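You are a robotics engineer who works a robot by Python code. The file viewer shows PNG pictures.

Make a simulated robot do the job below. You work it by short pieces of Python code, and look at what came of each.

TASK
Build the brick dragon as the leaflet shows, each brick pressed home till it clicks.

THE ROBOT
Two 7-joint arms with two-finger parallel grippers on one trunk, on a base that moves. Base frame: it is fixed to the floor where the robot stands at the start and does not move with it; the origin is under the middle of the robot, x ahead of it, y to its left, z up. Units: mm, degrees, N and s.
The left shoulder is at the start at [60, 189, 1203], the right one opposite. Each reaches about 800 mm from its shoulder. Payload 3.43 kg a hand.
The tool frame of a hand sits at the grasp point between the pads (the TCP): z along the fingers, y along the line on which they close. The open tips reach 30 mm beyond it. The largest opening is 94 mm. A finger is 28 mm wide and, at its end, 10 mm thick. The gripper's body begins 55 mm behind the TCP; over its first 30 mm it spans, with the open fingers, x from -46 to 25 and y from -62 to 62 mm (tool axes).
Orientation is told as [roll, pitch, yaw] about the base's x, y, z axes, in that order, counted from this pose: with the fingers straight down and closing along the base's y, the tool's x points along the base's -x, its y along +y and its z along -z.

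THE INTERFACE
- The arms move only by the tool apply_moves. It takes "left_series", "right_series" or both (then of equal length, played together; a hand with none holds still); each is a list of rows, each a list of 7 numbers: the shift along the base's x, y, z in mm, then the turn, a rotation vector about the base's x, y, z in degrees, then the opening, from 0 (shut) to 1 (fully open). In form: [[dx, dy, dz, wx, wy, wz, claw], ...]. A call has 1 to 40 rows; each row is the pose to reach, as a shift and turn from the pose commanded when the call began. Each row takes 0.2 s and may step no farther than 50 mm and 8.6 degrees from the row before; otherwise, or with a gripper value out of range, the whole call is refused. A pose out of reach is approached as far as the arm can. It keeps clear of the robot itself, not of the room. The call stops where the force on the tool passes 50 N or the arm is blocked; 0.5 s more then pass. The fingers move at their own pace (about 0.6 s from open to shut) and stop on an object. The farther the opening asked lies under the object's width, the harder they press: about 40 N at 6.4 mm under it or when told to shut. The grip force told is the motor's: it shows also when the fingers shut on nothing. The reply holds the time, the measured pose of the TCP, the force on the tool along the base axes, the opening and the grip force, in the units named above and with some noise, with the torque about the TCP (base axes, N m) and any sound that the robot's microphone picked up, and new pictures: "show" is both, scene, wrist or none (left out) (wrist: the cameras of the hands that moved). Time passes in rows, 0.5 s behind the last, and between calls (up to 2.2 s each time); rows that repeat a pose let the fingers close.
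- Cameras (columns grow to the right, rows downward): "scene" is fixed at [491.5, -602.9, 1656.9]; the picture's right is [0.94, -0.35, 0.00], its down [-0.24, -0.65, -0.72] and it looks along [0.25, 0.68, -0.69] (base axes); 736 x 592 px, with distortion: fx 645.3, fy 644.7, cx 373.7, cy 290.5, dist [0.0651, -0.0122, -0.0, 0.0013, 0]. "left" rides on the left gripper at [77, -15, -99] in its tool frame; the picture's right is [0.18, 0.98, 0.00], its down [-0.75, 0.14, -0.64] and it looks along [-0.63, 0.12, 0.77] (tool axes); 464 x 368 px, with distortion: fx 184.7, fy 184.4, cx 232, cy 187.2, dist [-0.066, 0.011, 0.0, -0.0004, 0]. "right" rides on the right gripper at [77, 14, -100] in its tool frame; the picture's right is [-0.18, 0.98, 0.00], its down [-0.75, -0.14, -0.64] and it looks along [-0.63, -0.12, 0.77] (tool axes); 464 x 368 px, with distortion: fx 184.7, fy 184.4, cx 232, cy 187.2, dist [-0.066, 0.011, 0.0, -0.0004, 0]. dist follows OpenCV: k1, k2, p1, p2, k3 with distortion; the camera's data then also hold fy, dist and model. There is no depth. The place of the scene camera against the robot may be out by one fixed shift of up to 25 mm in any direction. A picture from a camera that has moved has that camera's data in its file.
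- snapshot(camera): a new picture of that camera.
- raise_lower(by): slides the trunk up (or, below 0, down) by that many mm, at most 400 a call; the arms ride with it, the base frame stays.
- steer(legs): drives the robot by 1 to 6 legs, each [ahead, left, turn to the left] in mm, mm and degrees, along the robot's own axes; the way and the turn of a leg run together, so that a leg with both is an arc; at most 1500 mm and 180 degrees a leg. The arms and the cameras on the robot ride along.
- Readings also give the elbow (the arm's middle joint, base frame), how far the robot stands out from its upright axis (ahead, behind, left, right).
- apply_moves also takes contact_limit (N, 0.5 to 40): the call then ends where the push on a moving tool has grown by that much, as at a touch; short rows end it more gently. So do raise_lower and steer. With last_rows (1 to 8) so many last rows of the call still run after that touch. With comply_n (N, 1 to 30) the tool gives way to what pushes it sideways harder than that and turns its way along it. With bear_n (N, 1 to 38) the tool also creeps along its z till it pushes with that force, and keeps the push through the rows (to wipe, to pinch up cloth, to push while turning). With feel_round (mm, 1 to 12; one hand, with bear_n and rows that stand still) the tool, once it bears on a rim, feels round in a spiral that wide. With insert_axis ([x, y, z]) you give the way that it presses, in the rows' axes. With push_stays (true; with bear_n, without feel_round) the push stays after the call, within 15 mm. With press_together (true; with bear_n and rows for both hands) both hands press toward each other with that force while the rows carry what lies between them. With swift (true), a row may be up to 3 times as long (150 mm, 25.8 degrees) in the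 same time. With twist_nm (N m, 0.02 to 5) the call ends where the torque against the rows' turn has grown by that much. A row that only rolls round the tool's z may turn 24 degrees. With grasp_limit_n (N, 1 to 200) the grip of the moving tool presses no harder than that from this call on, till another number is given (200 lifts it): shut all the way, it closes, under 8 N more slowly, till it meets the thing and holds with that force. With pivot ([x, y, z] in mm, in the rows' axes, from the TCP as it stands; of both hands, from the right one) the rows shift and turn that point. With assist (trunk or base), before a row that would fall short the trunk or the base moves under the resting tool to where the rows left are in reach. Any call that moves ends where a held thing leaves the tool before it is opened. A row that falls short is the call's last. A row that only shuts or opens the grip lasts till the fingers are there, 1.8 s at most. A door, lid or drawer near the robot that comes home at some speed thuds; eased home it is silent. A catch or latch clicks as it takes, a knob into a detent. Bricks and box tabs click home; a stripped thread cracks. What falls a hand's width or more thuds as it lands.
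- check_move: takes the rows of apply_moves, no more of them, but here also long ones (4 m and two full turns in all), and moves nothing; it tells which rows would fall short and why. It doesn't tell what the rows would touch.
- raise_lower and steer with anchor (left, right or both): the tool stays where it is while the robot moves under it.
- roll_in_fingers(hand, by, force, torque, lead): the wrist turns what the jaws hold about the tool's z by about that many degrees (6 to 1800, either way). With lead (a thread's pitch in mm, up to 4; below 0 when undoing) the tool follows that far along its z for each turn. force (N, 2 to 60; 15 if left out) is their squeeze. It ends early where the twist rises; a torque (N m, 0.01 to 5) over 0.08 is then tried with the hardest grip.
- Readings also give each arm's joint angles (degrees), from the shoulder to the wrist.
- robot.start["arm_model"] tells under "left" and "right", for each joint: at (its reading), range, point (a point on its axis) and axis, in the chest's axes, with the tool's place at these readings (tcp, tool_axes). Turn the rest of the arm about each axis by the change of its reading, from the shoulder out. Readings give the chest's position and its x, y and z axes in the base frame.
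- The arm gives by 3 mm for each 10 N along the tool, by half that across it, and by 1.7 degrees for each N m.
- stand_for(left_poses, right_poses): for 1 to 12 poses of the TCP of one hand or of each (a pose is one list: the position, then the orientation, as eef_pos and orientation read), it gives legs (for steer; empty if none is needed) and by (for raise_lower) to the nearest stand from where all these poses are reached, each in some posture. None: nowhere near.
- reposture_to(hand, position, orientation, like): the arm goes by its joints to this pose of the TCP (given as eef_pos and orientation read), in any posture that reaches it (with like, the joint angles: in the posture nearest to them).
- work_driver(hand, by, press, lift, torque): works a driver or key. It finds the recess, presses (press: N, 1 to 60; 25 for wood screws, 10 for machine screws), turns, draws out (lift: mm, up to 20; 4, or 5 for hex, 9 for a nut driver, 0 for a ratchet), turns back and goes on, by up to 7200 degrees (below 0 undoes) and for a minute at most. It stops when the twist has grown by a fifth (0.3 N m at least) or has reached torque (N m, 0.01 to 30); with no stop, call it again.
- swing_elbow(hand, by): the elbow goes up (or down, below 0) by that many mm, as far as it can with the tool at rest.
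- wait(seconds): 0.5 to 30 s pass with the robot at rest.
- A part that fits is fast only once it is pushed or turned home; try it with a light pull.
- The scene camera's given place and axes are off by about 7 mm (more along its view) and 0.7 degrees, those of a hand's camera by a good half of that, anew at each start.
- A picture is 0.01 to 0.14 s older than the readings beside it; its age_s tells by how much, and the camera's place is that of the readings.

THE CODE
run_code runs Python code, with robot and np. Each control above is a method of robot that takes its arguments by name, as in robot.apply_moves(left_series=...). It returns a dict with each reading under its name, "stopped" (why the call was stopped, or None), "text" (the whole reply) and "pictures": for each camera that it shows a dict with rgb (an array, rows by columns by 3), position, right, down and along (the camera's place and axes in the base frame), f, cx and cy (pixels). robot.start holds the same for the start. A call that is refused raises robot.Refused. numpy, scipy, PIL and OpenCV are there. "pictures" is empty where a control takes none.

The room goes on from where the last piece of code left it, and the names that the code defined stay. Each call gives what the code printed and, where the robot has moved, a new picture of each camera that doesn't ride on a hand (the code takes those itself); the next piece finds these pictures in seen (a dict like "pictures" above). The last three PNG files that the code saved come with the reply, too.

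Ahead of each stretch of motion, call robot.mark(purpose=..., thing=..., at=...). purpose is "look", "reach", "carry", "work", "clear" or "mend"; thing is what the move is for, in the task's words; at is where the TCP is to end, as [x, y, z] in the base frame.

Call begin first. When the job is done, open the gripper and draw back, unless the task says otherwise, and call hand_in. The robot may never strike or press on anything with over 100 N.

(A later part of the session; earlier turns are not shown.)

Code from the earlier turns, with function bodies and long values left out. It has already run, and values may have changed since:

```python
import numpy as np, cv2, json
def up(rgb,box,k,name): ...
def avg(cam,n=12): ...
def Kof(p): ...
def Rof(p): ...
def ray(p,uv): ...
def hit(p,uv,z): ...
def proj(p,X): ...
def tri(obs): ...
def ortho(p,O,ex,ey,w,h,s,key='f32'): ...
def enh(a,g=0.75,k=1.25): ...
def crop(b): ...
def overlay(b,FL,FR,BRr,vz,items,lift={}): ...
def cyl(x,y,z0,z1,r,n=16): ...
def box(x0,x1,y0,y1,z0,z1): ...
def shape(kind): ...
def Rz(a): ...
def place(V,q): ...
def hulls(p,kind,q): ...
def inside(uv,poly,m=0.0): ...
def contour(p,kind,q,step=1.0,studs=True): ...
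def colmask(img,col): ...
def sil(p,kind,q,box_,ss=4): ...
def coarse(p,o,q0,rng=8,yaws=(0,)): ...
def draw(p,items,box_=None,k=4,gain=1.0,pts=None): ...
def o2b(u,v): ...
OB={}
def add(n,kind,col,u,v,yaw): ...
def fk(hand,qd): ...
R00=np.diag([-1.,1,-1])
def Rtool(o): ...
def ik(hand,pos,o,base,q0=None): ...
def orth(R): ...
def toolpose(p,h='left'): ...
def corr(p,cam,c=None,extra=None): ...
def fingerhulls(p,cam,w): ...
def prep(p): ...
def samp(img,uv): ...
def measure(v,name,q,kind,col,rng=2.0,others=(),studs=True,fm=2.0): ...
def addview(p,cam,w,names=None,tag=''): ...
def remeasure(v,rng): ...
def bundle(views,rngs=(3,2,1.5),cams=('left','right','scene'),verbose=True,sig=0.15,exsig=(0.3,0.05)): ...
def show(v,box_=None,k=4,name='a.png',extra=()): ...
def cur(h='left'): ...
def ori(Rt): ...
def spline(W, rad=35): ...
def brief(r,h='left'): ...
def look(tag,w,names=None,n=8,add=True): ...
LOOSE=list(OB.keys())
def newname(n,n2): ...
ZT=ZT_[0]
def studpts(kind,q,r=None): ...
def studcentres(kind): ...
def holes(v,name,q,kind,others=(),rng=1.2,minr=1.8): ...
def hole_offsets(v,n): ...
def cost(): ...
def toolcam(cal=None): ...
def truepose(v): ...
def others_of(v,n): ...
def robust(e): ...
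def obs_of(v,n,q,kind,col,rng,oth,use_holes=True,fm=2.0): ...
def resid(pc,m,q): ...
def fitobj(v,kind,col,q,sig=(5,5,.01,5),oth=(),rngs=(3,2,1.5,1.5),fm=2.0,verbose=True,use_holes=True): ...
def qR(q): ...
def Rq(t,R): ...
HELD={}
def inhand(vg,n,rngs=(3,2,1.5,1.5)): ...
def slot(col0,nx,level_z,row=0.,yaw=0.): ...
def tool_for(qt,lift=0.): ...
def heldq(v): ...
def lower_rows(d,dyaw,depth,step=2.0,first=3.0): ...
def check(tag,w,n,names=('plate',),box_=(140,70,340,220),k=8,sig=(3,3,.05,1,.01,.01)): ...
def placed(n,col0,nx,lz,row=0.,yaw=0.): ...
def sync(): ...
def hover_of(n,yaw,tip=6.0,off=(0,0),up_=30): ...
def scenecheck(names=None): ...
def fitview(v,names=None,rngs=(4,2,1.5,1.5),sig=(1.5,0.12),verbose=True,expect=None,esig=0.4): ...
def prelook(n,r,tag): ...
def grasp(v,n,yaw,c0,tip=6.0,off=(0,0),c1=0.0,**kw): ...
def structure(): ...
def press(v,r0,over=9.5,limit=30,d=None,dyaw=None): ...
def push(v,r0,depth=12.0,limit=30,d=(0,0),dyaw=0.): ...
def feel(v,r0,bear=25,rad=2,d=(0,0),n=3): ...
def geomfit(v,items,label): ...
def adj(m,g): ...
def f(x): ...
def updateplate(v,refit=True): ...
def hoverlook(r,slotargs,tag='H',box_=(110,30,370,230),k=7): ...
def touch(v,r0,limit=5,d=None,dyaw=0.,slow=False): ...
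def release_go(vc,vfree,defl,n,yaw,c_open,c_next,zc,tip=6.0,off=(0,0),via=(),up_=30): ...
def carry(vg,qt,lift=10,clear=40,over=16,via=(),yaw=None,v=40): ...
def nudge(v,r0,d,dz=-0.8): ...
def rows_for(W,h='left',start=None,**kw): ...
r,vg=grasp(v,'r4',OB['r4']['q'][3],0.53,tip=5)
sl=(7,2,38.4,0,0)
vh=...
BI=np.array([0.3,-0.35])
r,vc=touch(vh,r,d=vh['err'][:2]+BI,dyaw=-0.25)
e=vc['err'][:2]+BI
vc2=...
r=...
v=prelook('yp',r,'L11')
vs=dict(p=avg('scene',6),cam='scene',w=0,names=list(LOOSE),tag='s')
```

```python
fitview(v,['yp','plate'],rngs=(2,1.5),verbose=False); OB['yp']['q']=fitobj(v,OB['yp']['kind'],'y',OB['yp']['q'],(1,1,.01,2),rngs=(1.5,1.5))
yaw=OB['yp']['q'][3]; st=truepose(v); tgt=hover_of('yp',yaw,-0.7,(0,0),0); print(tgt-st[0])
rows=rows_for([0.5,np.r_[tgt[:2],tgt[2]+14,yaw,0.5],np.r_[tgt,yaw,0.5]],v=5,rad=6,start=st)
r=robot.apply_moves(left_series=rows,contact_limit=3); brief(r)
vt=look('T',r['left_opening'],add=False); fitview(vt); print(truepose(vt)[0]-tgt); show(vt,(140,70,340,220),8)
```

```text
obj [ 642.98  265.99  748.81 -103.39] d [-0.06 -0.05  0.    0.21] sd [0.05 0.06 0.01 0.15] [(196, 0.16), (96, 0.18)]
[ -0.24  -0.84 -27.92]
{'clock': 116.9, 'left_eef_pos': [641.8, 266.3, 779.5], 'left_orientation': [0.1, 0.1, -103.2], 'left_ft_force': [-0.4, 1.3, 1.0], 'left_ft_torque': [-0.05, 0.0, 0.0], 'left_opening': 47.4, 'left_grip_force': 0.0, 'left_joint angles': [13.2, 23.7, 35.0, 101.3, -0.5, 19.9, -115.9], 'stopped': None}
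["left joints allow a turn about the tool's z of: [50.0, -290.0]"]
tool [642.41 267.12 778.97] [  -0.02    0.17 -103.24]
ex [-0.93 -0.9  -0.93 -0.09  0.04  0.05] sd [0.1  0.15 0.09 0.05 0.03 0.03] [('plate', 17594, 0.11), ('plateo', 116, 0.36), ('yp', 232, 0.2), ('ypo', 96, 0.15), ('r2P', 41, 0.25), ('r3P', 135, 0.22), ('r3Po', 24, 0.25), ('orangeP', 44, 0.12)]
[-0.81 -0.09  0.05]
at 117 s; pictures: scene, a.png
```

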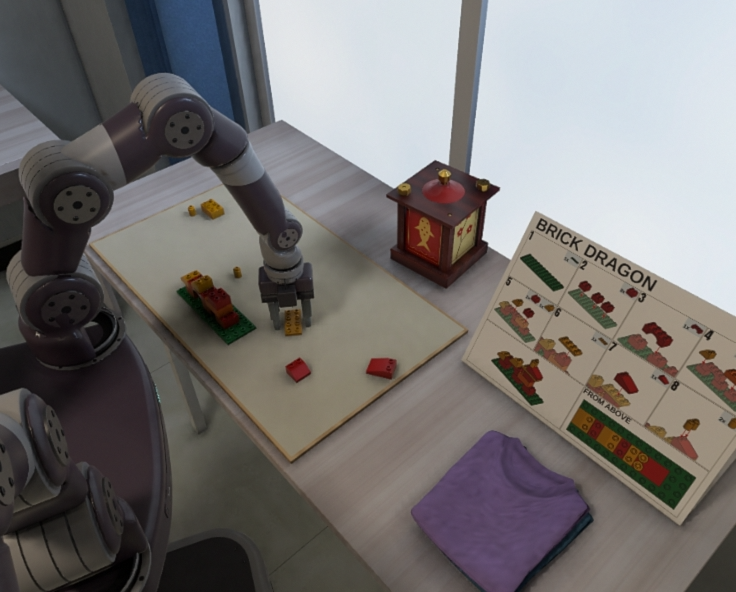

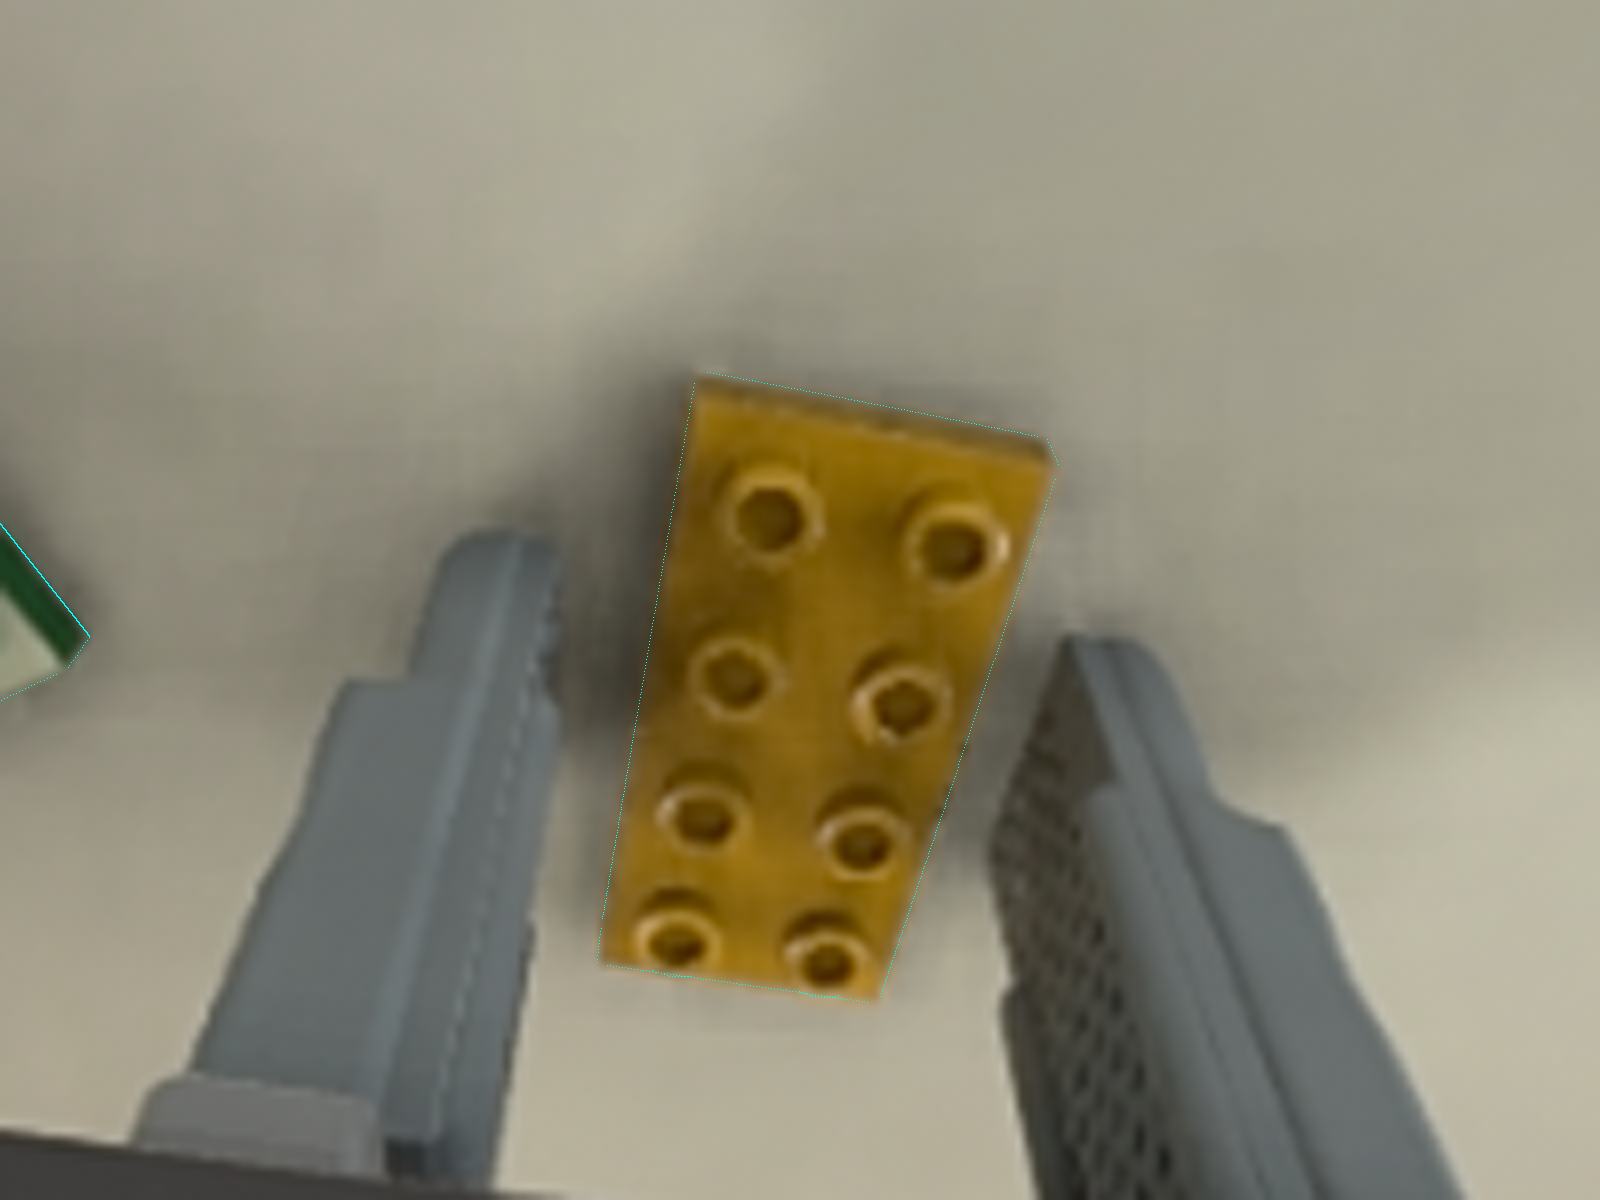

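```python
def closehere(n,tgt,names=None):
    r=robot.apply_moves(left_series=[[0,0,0,0,0,0,0]]*2); brief(r)
    vg=look('G'+n,r['left_opening'],add=False); o=OB[n]
    fitview(vg,names or [k for k in vg['names'] if k!=n],expect=tgt,esig=0.15,rngs=(2,1.5)); print('tool vs aim',truepose(vg)[0]-tgt)
    q=fitobj(vg,o['kind'],o['col'],o['q'],(3,3,.01,1 if o['kind']!='round' else .01),others_of(vg,n),fm=1.0)
    T,Rt=truepose(vg); HELD.update(n=n,t=Rt.T@(q[:3]-T),R=Rt.T@qR(q),img=vg['p']['f32'],q=q)
    print('in hand',HELD['t'].round(2),Rq([0,0,0],R00@HELD['R'])[3:].round(2))
    LOOSE.remove(n); vg['names']=list(LOOSE)
    show(vg,(140,70,340,220),8,name='b.png',extra=[(o['kind'],q)]); return r,vg
r,vg=closehere('yp',truepose(vt)[0],['r3P','r2P','orangeP'])
sl=(6,4,57.6,0,0)
if 27.5<r['left_opening']<32:
    T=truepose(vg)[0]
    r=carry(vg,slot(*sl),lift=10,clear=62,over=16,via=[[590,292,T[2]+88,-88]])
    vh=hoverlook(r,sl)
```

```text
{'clock': 117.6, 'left_eef_pos': [642.1, 266.5, 779.5], 'left_orientation': [0.1, -0.1, -103.2], 'left_ft_force': [0.0, 0.4, 0.8], 'left_ft_torque': [0.03, 0.01, 0.02], 'left_opening': 30.8, 'left_grip_force': 40.0, 'left_joint angles': [13.3, 23.8, 35.0, 101.2, 0.1, 20.1, -116.6], 'stopped': None}
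["left joints allow a turn about the tool's z of: [50.0, -290.0]"]
tool [641.82 266.57 779.07] [  -0.05    0.01 -103.3 ]
ex [-0.47 -0.41 -1.07 -0.08 -0.08  0.05] sd [0.22 0.22 0.17 0.09 0.08 0.06] [('r3P', 135, 0.2), ('r3Po', 24, 0.23), ('r2P', 47, 0.21), ('orangeP', 38, 0.13)]
tool vs aim [ 0.07 -0.05 -0.06]
obj [ 642.09  266.19  748.81 -102.96] d [-0.89  0.2  -0.    0.43] sd [0.06 0.05 0.01 0.15] [(142, 0.13), (88, 0.22)]
in hand [ 0.32  0.45 29.29] [ 0.29 -0.05  0.05]
{'clock': 119.6, 'left_eef_pos': [520.2, 326.1, 852.8], 'left_orientation': [-0.2, 0.1, -68.8], 'left_ft_force': [0.6, -0.2, 0.5], 'left_ft_torque': [0.01, -0.03, 0.0], 'left_opening': 30.8, 'left_grip_force': 40.3, 'left_joint angles': [32.9, 0.3, 35.0, 122.8, -0.2, 22.0, -101.4], 'stopped': None}
["left joints allow a turn about the tool's z of: [70.0, -270.0]"]
tool [520.45 324.94 851.4 ] [ -0.08   0.06 -68.75]
ex [-0.39  0.02 -0.52  0.03 -0.09 -0.01] sd [0.15 0.15 0.19 0.05 0.05 0.04] [('plate', 189, 0.28), ('plateo', 80, 0.19), ('archP', 81, 0.26), ('archPo', 48, 0.17), ('orangeP', 8, 0.09), ('yAP', 9, 0.09), ('yBP', 156, 0.24), ('yBPo', 24, 0.2)]
obj [520.52 325.49 821.62 -68.56  -0.03   0.11] d [ 0.01 -0.02  0.01 -0.09 -0.   -0.  ] sd [0.07 0.07 0.05 0.18 0.01 0.01] [(102, 0.2), (90, 0.26)]
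held [520.51 325.5  821.62 -68.47  -0.03   0.11] 
target [520.52 325.73 812.81 -68.54] err [ 0.01  0.23 -8.8  -0.07]
at 120 s; pictures: scene, b.png, a.png
```

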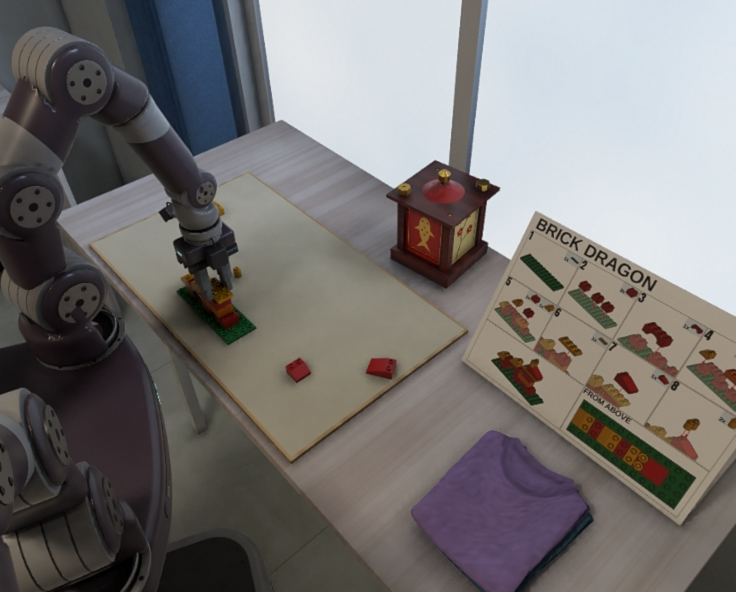

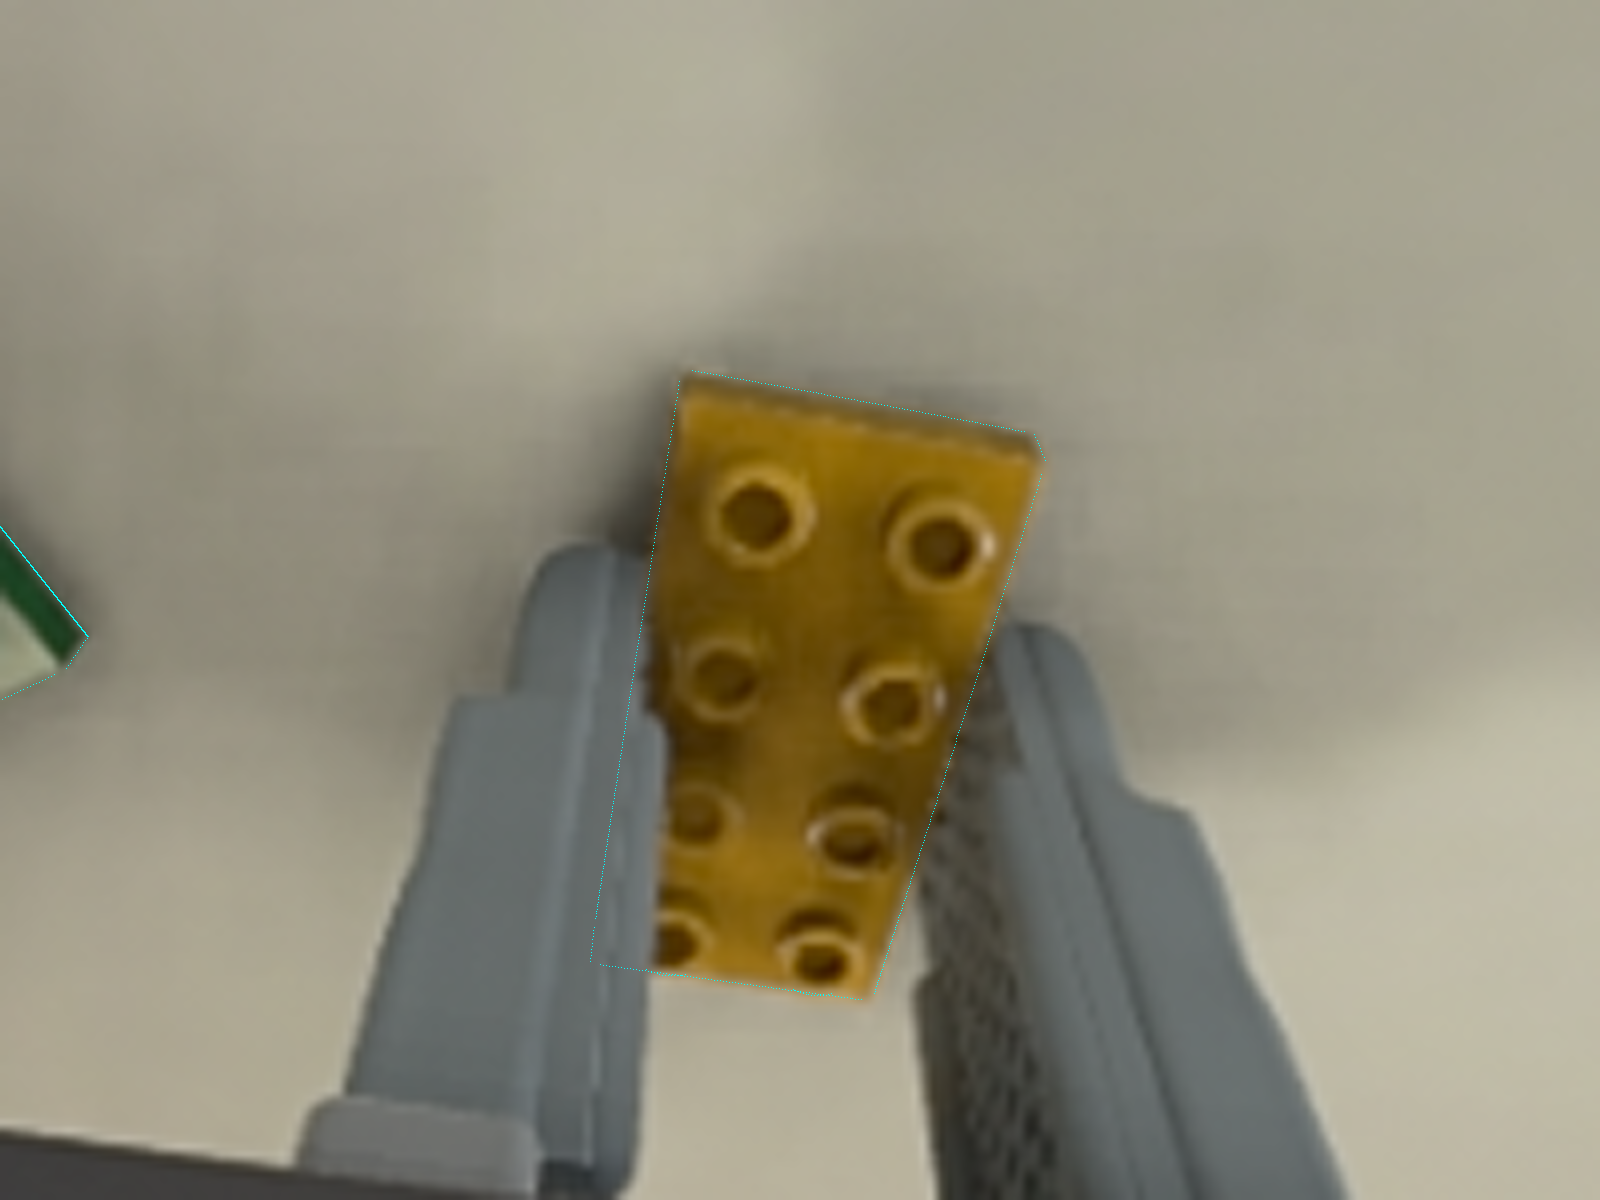

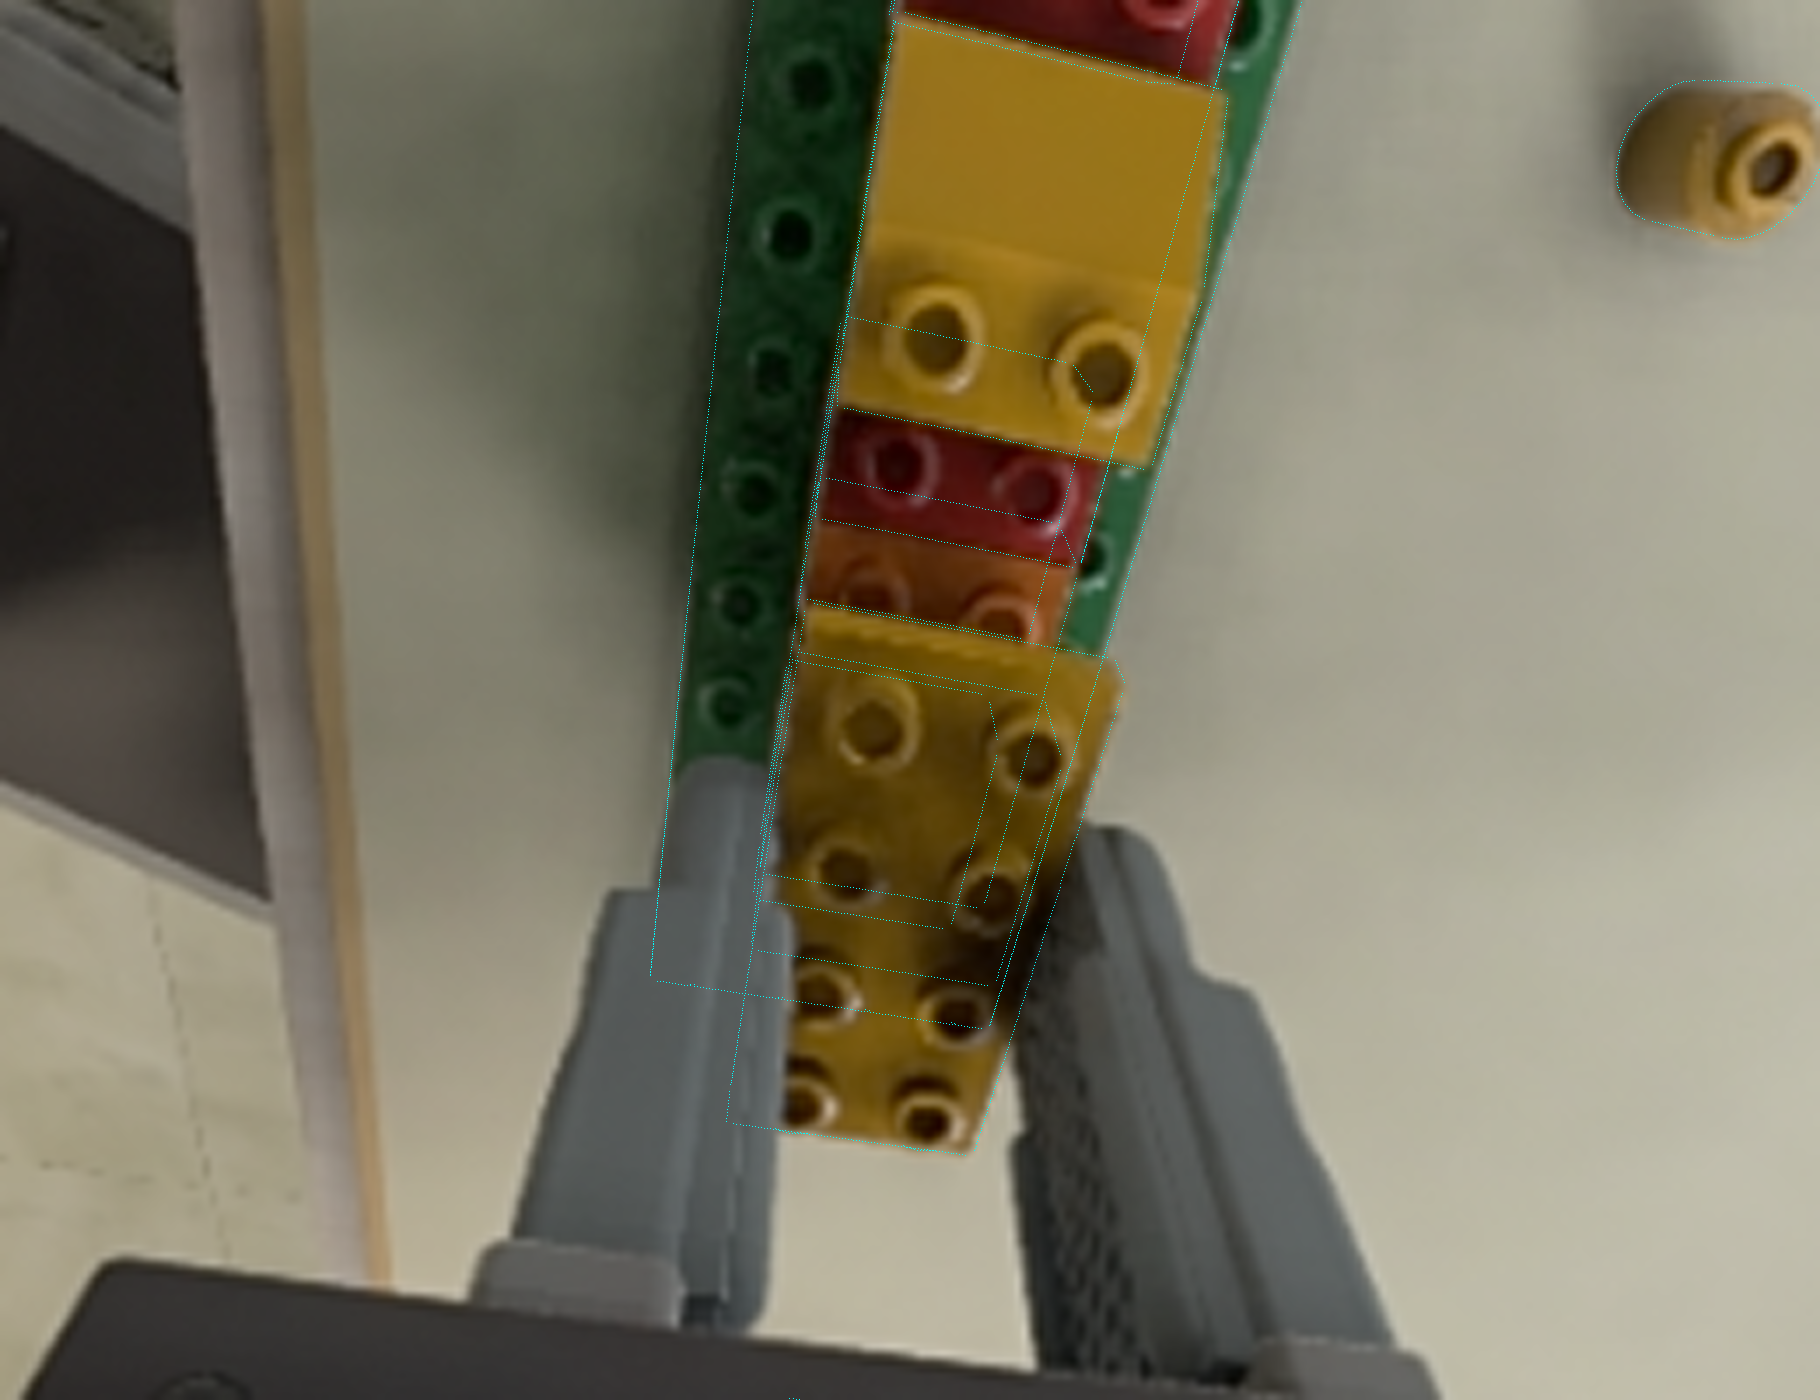

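```python
BI=np.array([0.33,-0.42])
r,vc=touch(vh,r,d=vh['err'][:2]+BI,dyaw=0.0)
e=vc['err'][:2]+BI
if np.linalg.norm(e)<0.45 and -vc['err'][2]<2.5:
    r,vc2=push(vc,r,depth=11.5,limit=35)
```

```text
d [ 0.34 -0.19] dyaw 0.0 h 8.8
{'clock': 121.8, 'left_eef_pos': [520.4, 325.8, 847.7], 'left_orientation': [-0.1, 0.1, -68.8], 'left_ft_force': [0.0, 0.2, 2.0], 'left_ft_torque': [0.04, -0.05, 0.02], 'left_opening': 30.8, 'left_grip_force': 40.3, 'left_joint angles': [32.8, 1.2, 35.9, 122.5, -0.2, 20.4, -101.3], 'stopped': "stopped in row 8 (left hand): the force on the tool changed by as much as was asked; the commanded pose now lies on the row's line, as far along as the tool got"}
["left joints allow a turn about the tool's z of: [70.0, -270.0]", "stopped in row 8 (left hand): the force on the tool changed by as much as was asked; the commanded pose now lies on the row's line, as far along as the tool got"]
sunk 5.099999999999909
tool [520.67 324.75 846.7 ] [ -0.09   0.06 -68.72]
ex [-0.72  0.09 -2.88  0.05 -0.15  0.  ] sd [0.14 0.14 0.18 0.05 0.05 0.04] [('plate', 182, 0.31), ('plateo', 70, 0.23), ('archP', 85, 0.23), ('archPo', 48, 0.22), ('orangeP', 7, 0.09), ('yAP', 7, 0.05), ('yBP', 169, 0.23), ('yBPo', 24, 0.18)]
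obj [520.52 325.41 814.58 -68.48   0.02   0.1 ] d [-0.01 -0.03  0.01 -0.06 -0.   -0.  ] sd [0.07 0.08 0.05 0.17 0.01 0.01] [(104, 0.2), (90, 0.31)]
held [520.53 325.43 814.58 -68.43   0.02   0.1 ] 
target [520.52 325.73 812.81 -68.54] err [-0.01  0.3  -1.76 -0.12]
{'clock': 123.3, 'left_eef_pos': [519.6, 325.3, 841.9], 'left_orientation': [0.0, 0.2, -68.8], 'left_ft_force': [-2.6, 1.6, 23.6], 'left_ft_torque': [-0.02, 0.14, 0.04], 'left_opening': 30.8, 'left_grip_force': 40.2, 'left_joint angles': [32.8, 2.0, 36.3, 122.1, -0.5, 19.6, -101.0], 'stopped': None}
["left joints allow a turn about the tool's z of: [70.0, -270.0]", 'heard: click']
sunk 5.800000000000068
tool [519.6  324.99 842.83] [  0.02   0.21 -68.68]
ex [ 0.43 -0.24 -2.01  0.06 -0.13  0.04] sd [0.14 0.14 0.16 0.05 0.05 0.04] [('plate', 193, 0.29), ('plateo', 84, 0.22), ('archP', 85, 0.23), ('archPo', 48, 0.33), ('yAP', 7, 0.18), ('yBP', 173, 0.17), ('yBPo', 24, 0.17)]
obj [520.64 325.47 811.58 -68.44   0.12   0.26] d [-0.02  0.    0.01 -0.09 -0.   -0.  ] sd [0.07 0.08 0.05 0.17 0.01 0.01] [(100, 0.18), (90, 0.3)]
held [520.66 325.46 811.57 -68.35   0.12   0.26] 
target [520.52 325.73 812.81 -68.54] err [-0.14  0.27  1.25 -0.19]
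deflection 8.5 by force 9.3
at 123 s; pictures: scene, a.png
```

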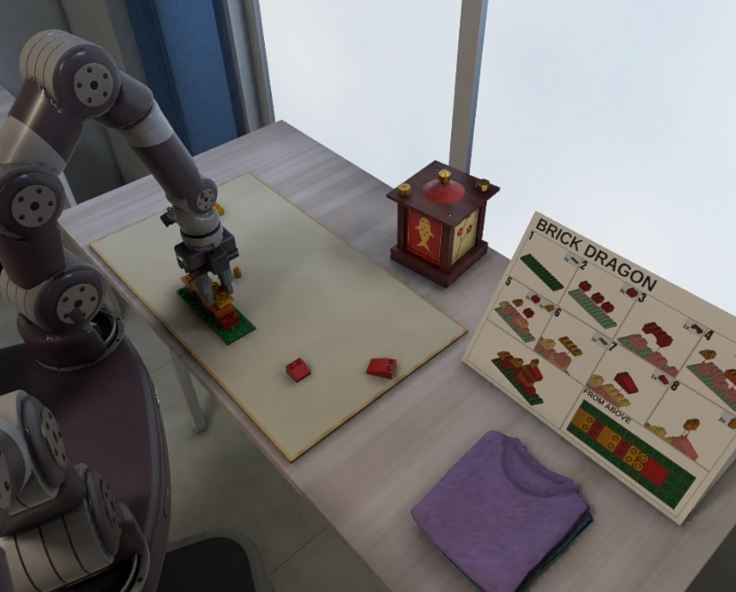

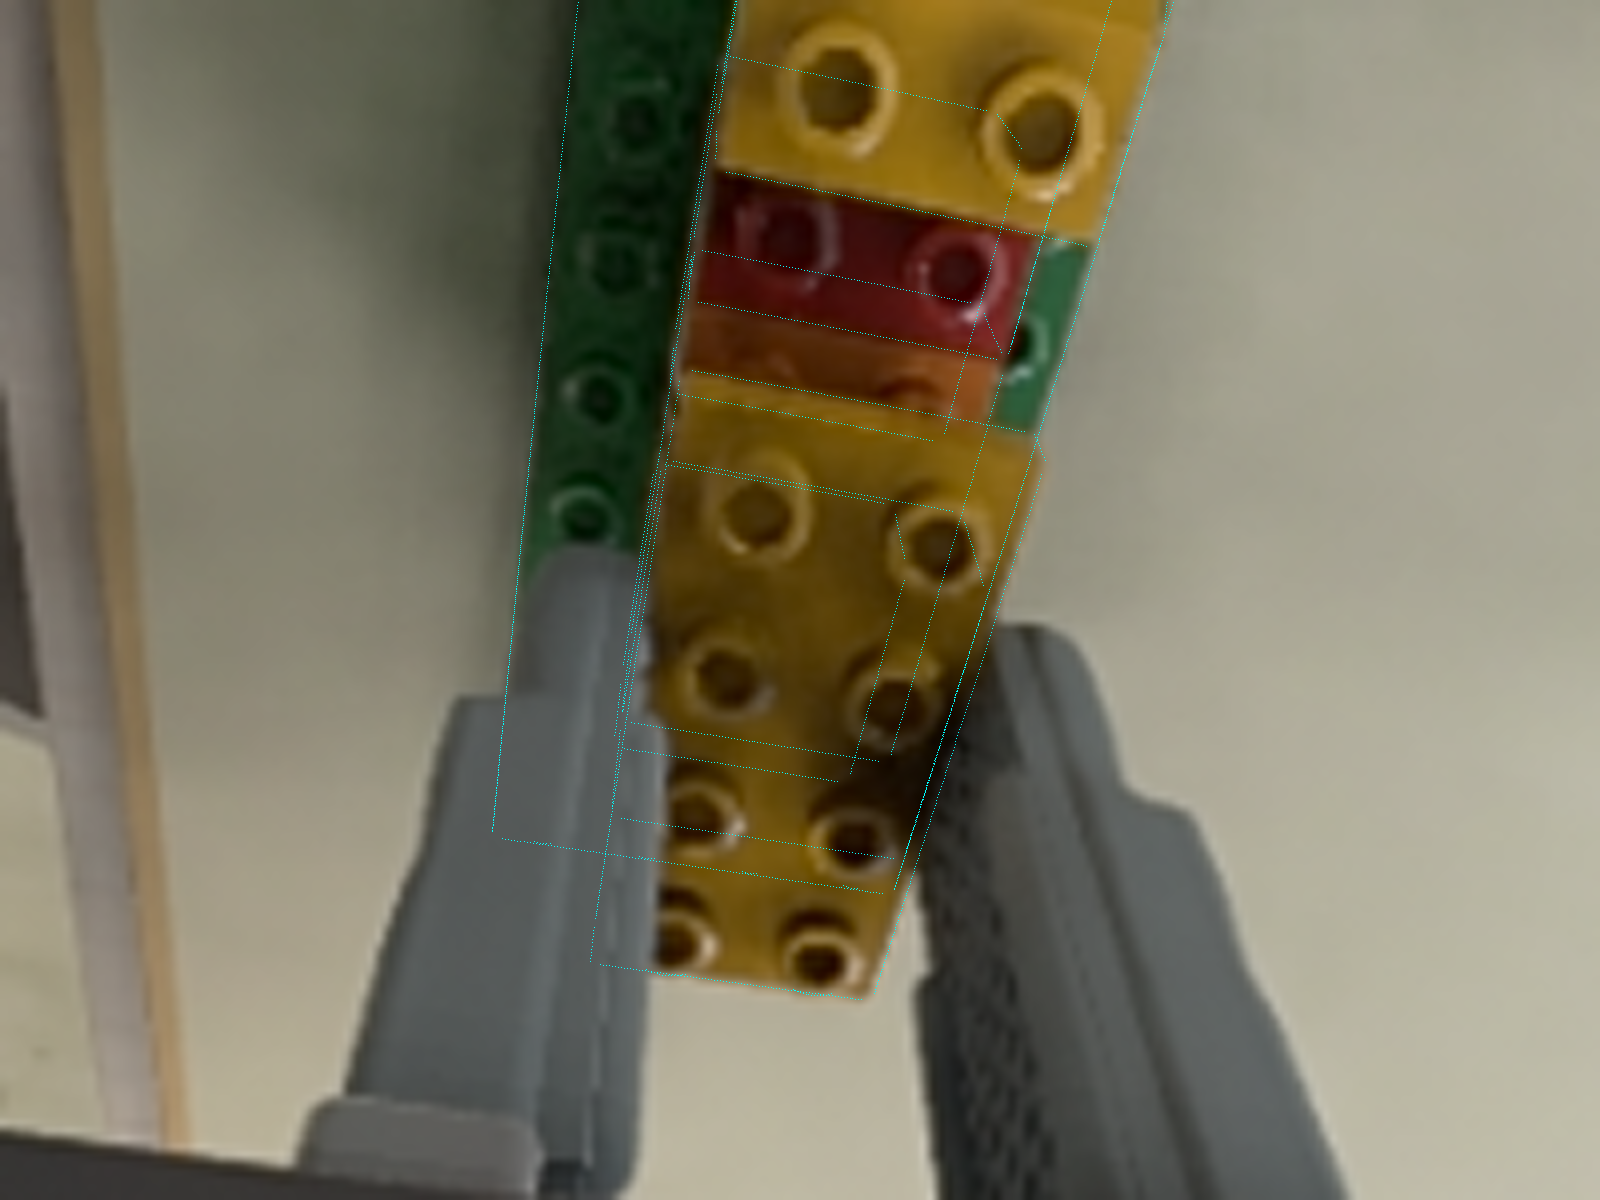

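```python
placed('yp',6,4,57.6,0,0)
r=release_go(vc2,vc,8.8,'rs',OB['rs']['q'][3]-180,0.50,0.53,zc=ZT+6.4+68+30+18,tip=2.5,off=(-1,0),via=[[600,250,ZT+6.4+68+30+14,-58]])
v=prelook('rs',r,'L12')
vs=dict(p=avg('scene',6),cam='scene',w=0,names=list(LOOSE),tag='s'); updateplate(vs)
```

```text
{'clock': 126.7, 'left_eef_pos': [761.5, 97.0, 813.0], 'left_orientation': [0.0, 0.1, -37.6], 'left_ft_force': [-0.6, 0.1, -0.2], 'left_ft_torque': [-0.01, -0.01, 0.0], 'left_opening': 49.3, 'left_grip_force': 0.1, 'left_joint angles': [-11.2, 39.3, 21.7, 77.4, 0.1, 41.6, -26.3], 'stopped': None}
["left joints allow a turn about the tool's z of: [140.0, -190.0]"]
tool [760.27  96.94 813.37] [  0.08  -0.04 -37.47]
ex [0. 0. 0. 0. 0. 0.] sd [1.5  1.5  1.5  0.12 0.12 0.12] []
obj [760.49  98.41 748.82 142.66] d [-0.91  0.21  0.    0.17] sd [0.08 0.06 0.01 0.21] [(172, 0.12), (24, 0.37)]
obj [761.39  98.21 748.81 142.66] d [-0.01  0.01  0.   -0.01] sd [0.07 0.06 0.01 0.21] [(172, 0.1), (24, 0.37)]
plate [508.58 355.09 748.81 -68.6 ] moved [-0.24 -0.42  0.   -0.06]
at 127 s; pictures: scene, a.png
```

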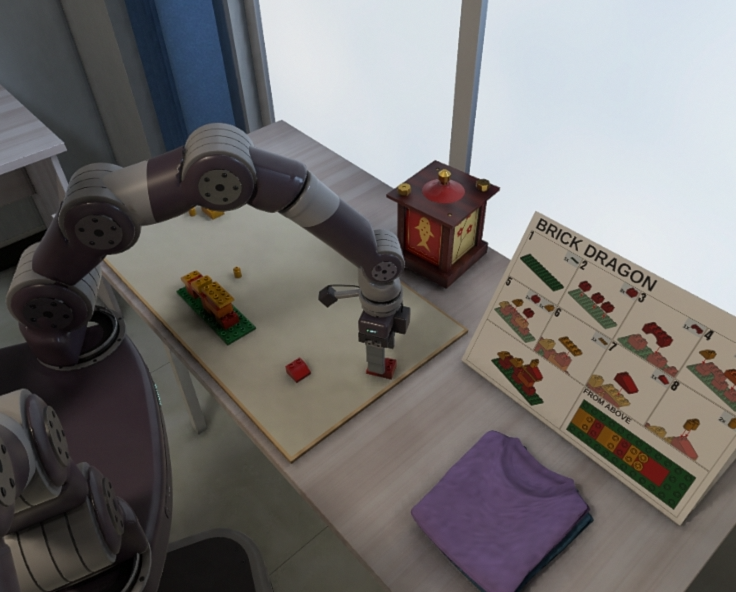

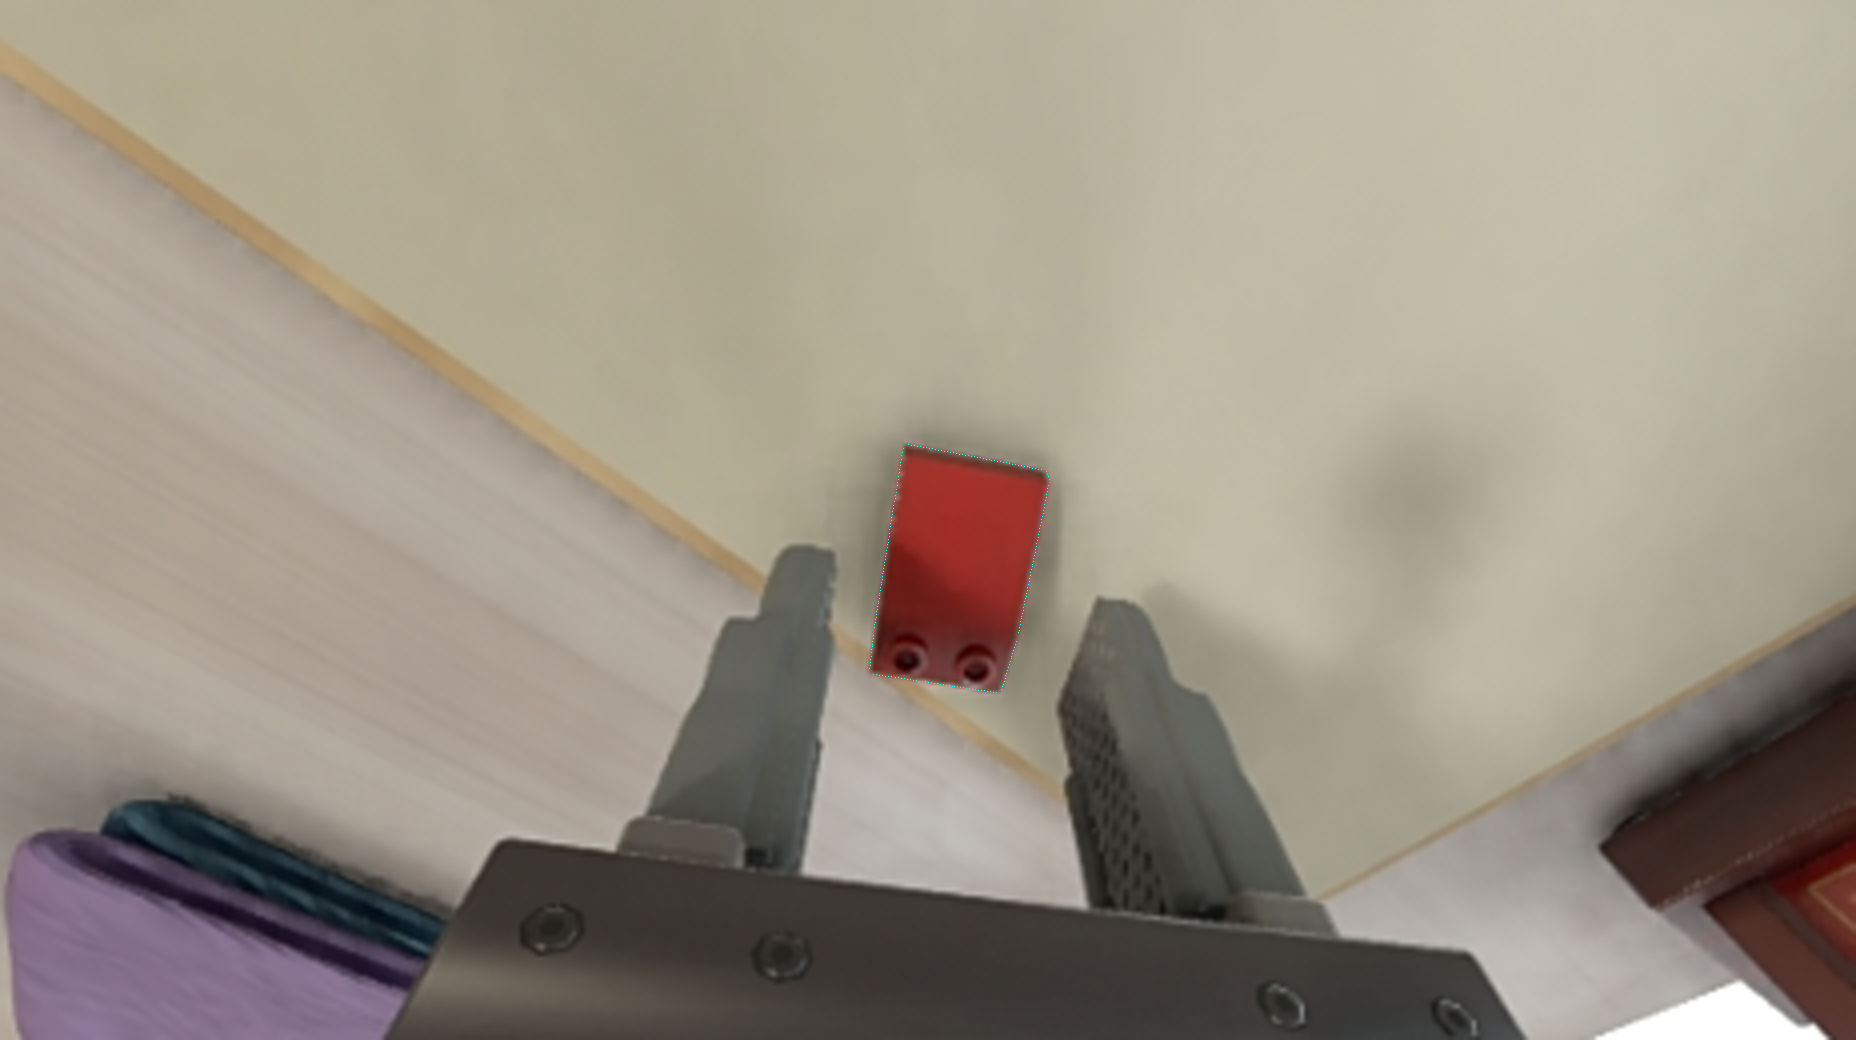

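```python
r,vg=grasp(v,'rs',OB['rs']['q'][3]-180,0.53,tip=2.5,off=(-1,0))
sl=(7,3,64.0,0,0)
if 27.5<r['left_opening']<32:
    T1,R1_=tool_for(slot(*sl),10); print(T1,ori(R1_))
    r=carry(vg,slot(*sl),lift=10,clear=40,over=20,via=[[600,248,T1[2]+16,68]])
    vh=hoverlook(r,sl)
```

```text
shift [  0.4   0.4 -31.5] yaw 0.12
{'clock': 128.5, 'left_eef_pos': [761.3, 98.8, 781.9], 'left_orientation': [0.1, 0.3, -37.5], 'left_ft_force': [-0.2, 0.1, 0.0], 'left_ft_torque': [-0.05, 0.0, 0.02], 'left_opening': 30.8, 'left_grip_force': 39.8, 'left_joint angles': [-11.1, 43.0, 22.7, 75.6, -0.1, 38.9, -26.2], 'stopped': None}
["left joints allow a turn about the tool's z of: [140.0, -190.0]"]
tool [761.4   98.09 782.55] [ -0.07   0.25 -37.5 ]
ex [ 0.35 -0.96 -1.15 -0.01  0.   -0.01] sd [0.44 0.45 0.41 0.12 0.12 0.12] []
tool vs aim [-0.03  0.07  0.08]
obj [760.51  98.67 748.81 142.64] d [-0.88  0.45 -0.   -0.02] sd [0.09 0.09 0.01 0.28] [(115, 0.24), (24, 0.42)]
in hand [ 1.78  0.52 32.59] [-179.86   -0.08    0.25]
[522.92 319.81 861.8 ] [ -0.08   0.25 111.25]
{'clock': 133.6, 'left_eef_pos': [524.0, 319.4, 863.9], 'left_orientation': [0.1, -0.4, 111.3], 'left_ft_force': [0.0, 0.0, -0.3], 'left_ft_torque': [0.0, -0.01, 0.02], 'left_opening': 30.8, 'left_grip_force': 39.8, 'left_joint angles': [31.3, -1.8, 34.8, 123.0, -0.8, 24.0, 80.8], 'stopped': None}
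["left joints allow a turn about the tool's z of: [250.0, -90.0]"]
tool [523.74 319.97 862.56] [  0.12  -0.39 111.25]
ex [-0.4   0.71 -0.7  -0.06 -0.02 -0.01] sd [0.22 0.2  0.23 0.05 0.06 0.05] [('plate', 165, 0.11), ('plateo', 140, 0.24), ('r3P', 22, 0.36), ('archP', 28, 0.47), ('yBP', 9, 1.25), ('yBPo', 12, 0.25), ('ypP', 25, 0.22)]
obj [523.65 318.95 829.18 -68.43  -0.2    0.58] d [ 0.26  0.08  0.    0.19  0.   -0.  ] sd [0.1  0.07 0.05 0.27 0.01 0.01] [(112, 0.22), (24, 0.32)]
held [523.4  318.87 829.18 -68.62  -0.2    0.58] 
target [523.17 317.84 819.21 -68.6 ] err [-0.23 -1.03 -9.96  0.02]
at 134 s; pictures: scene, a.png
```

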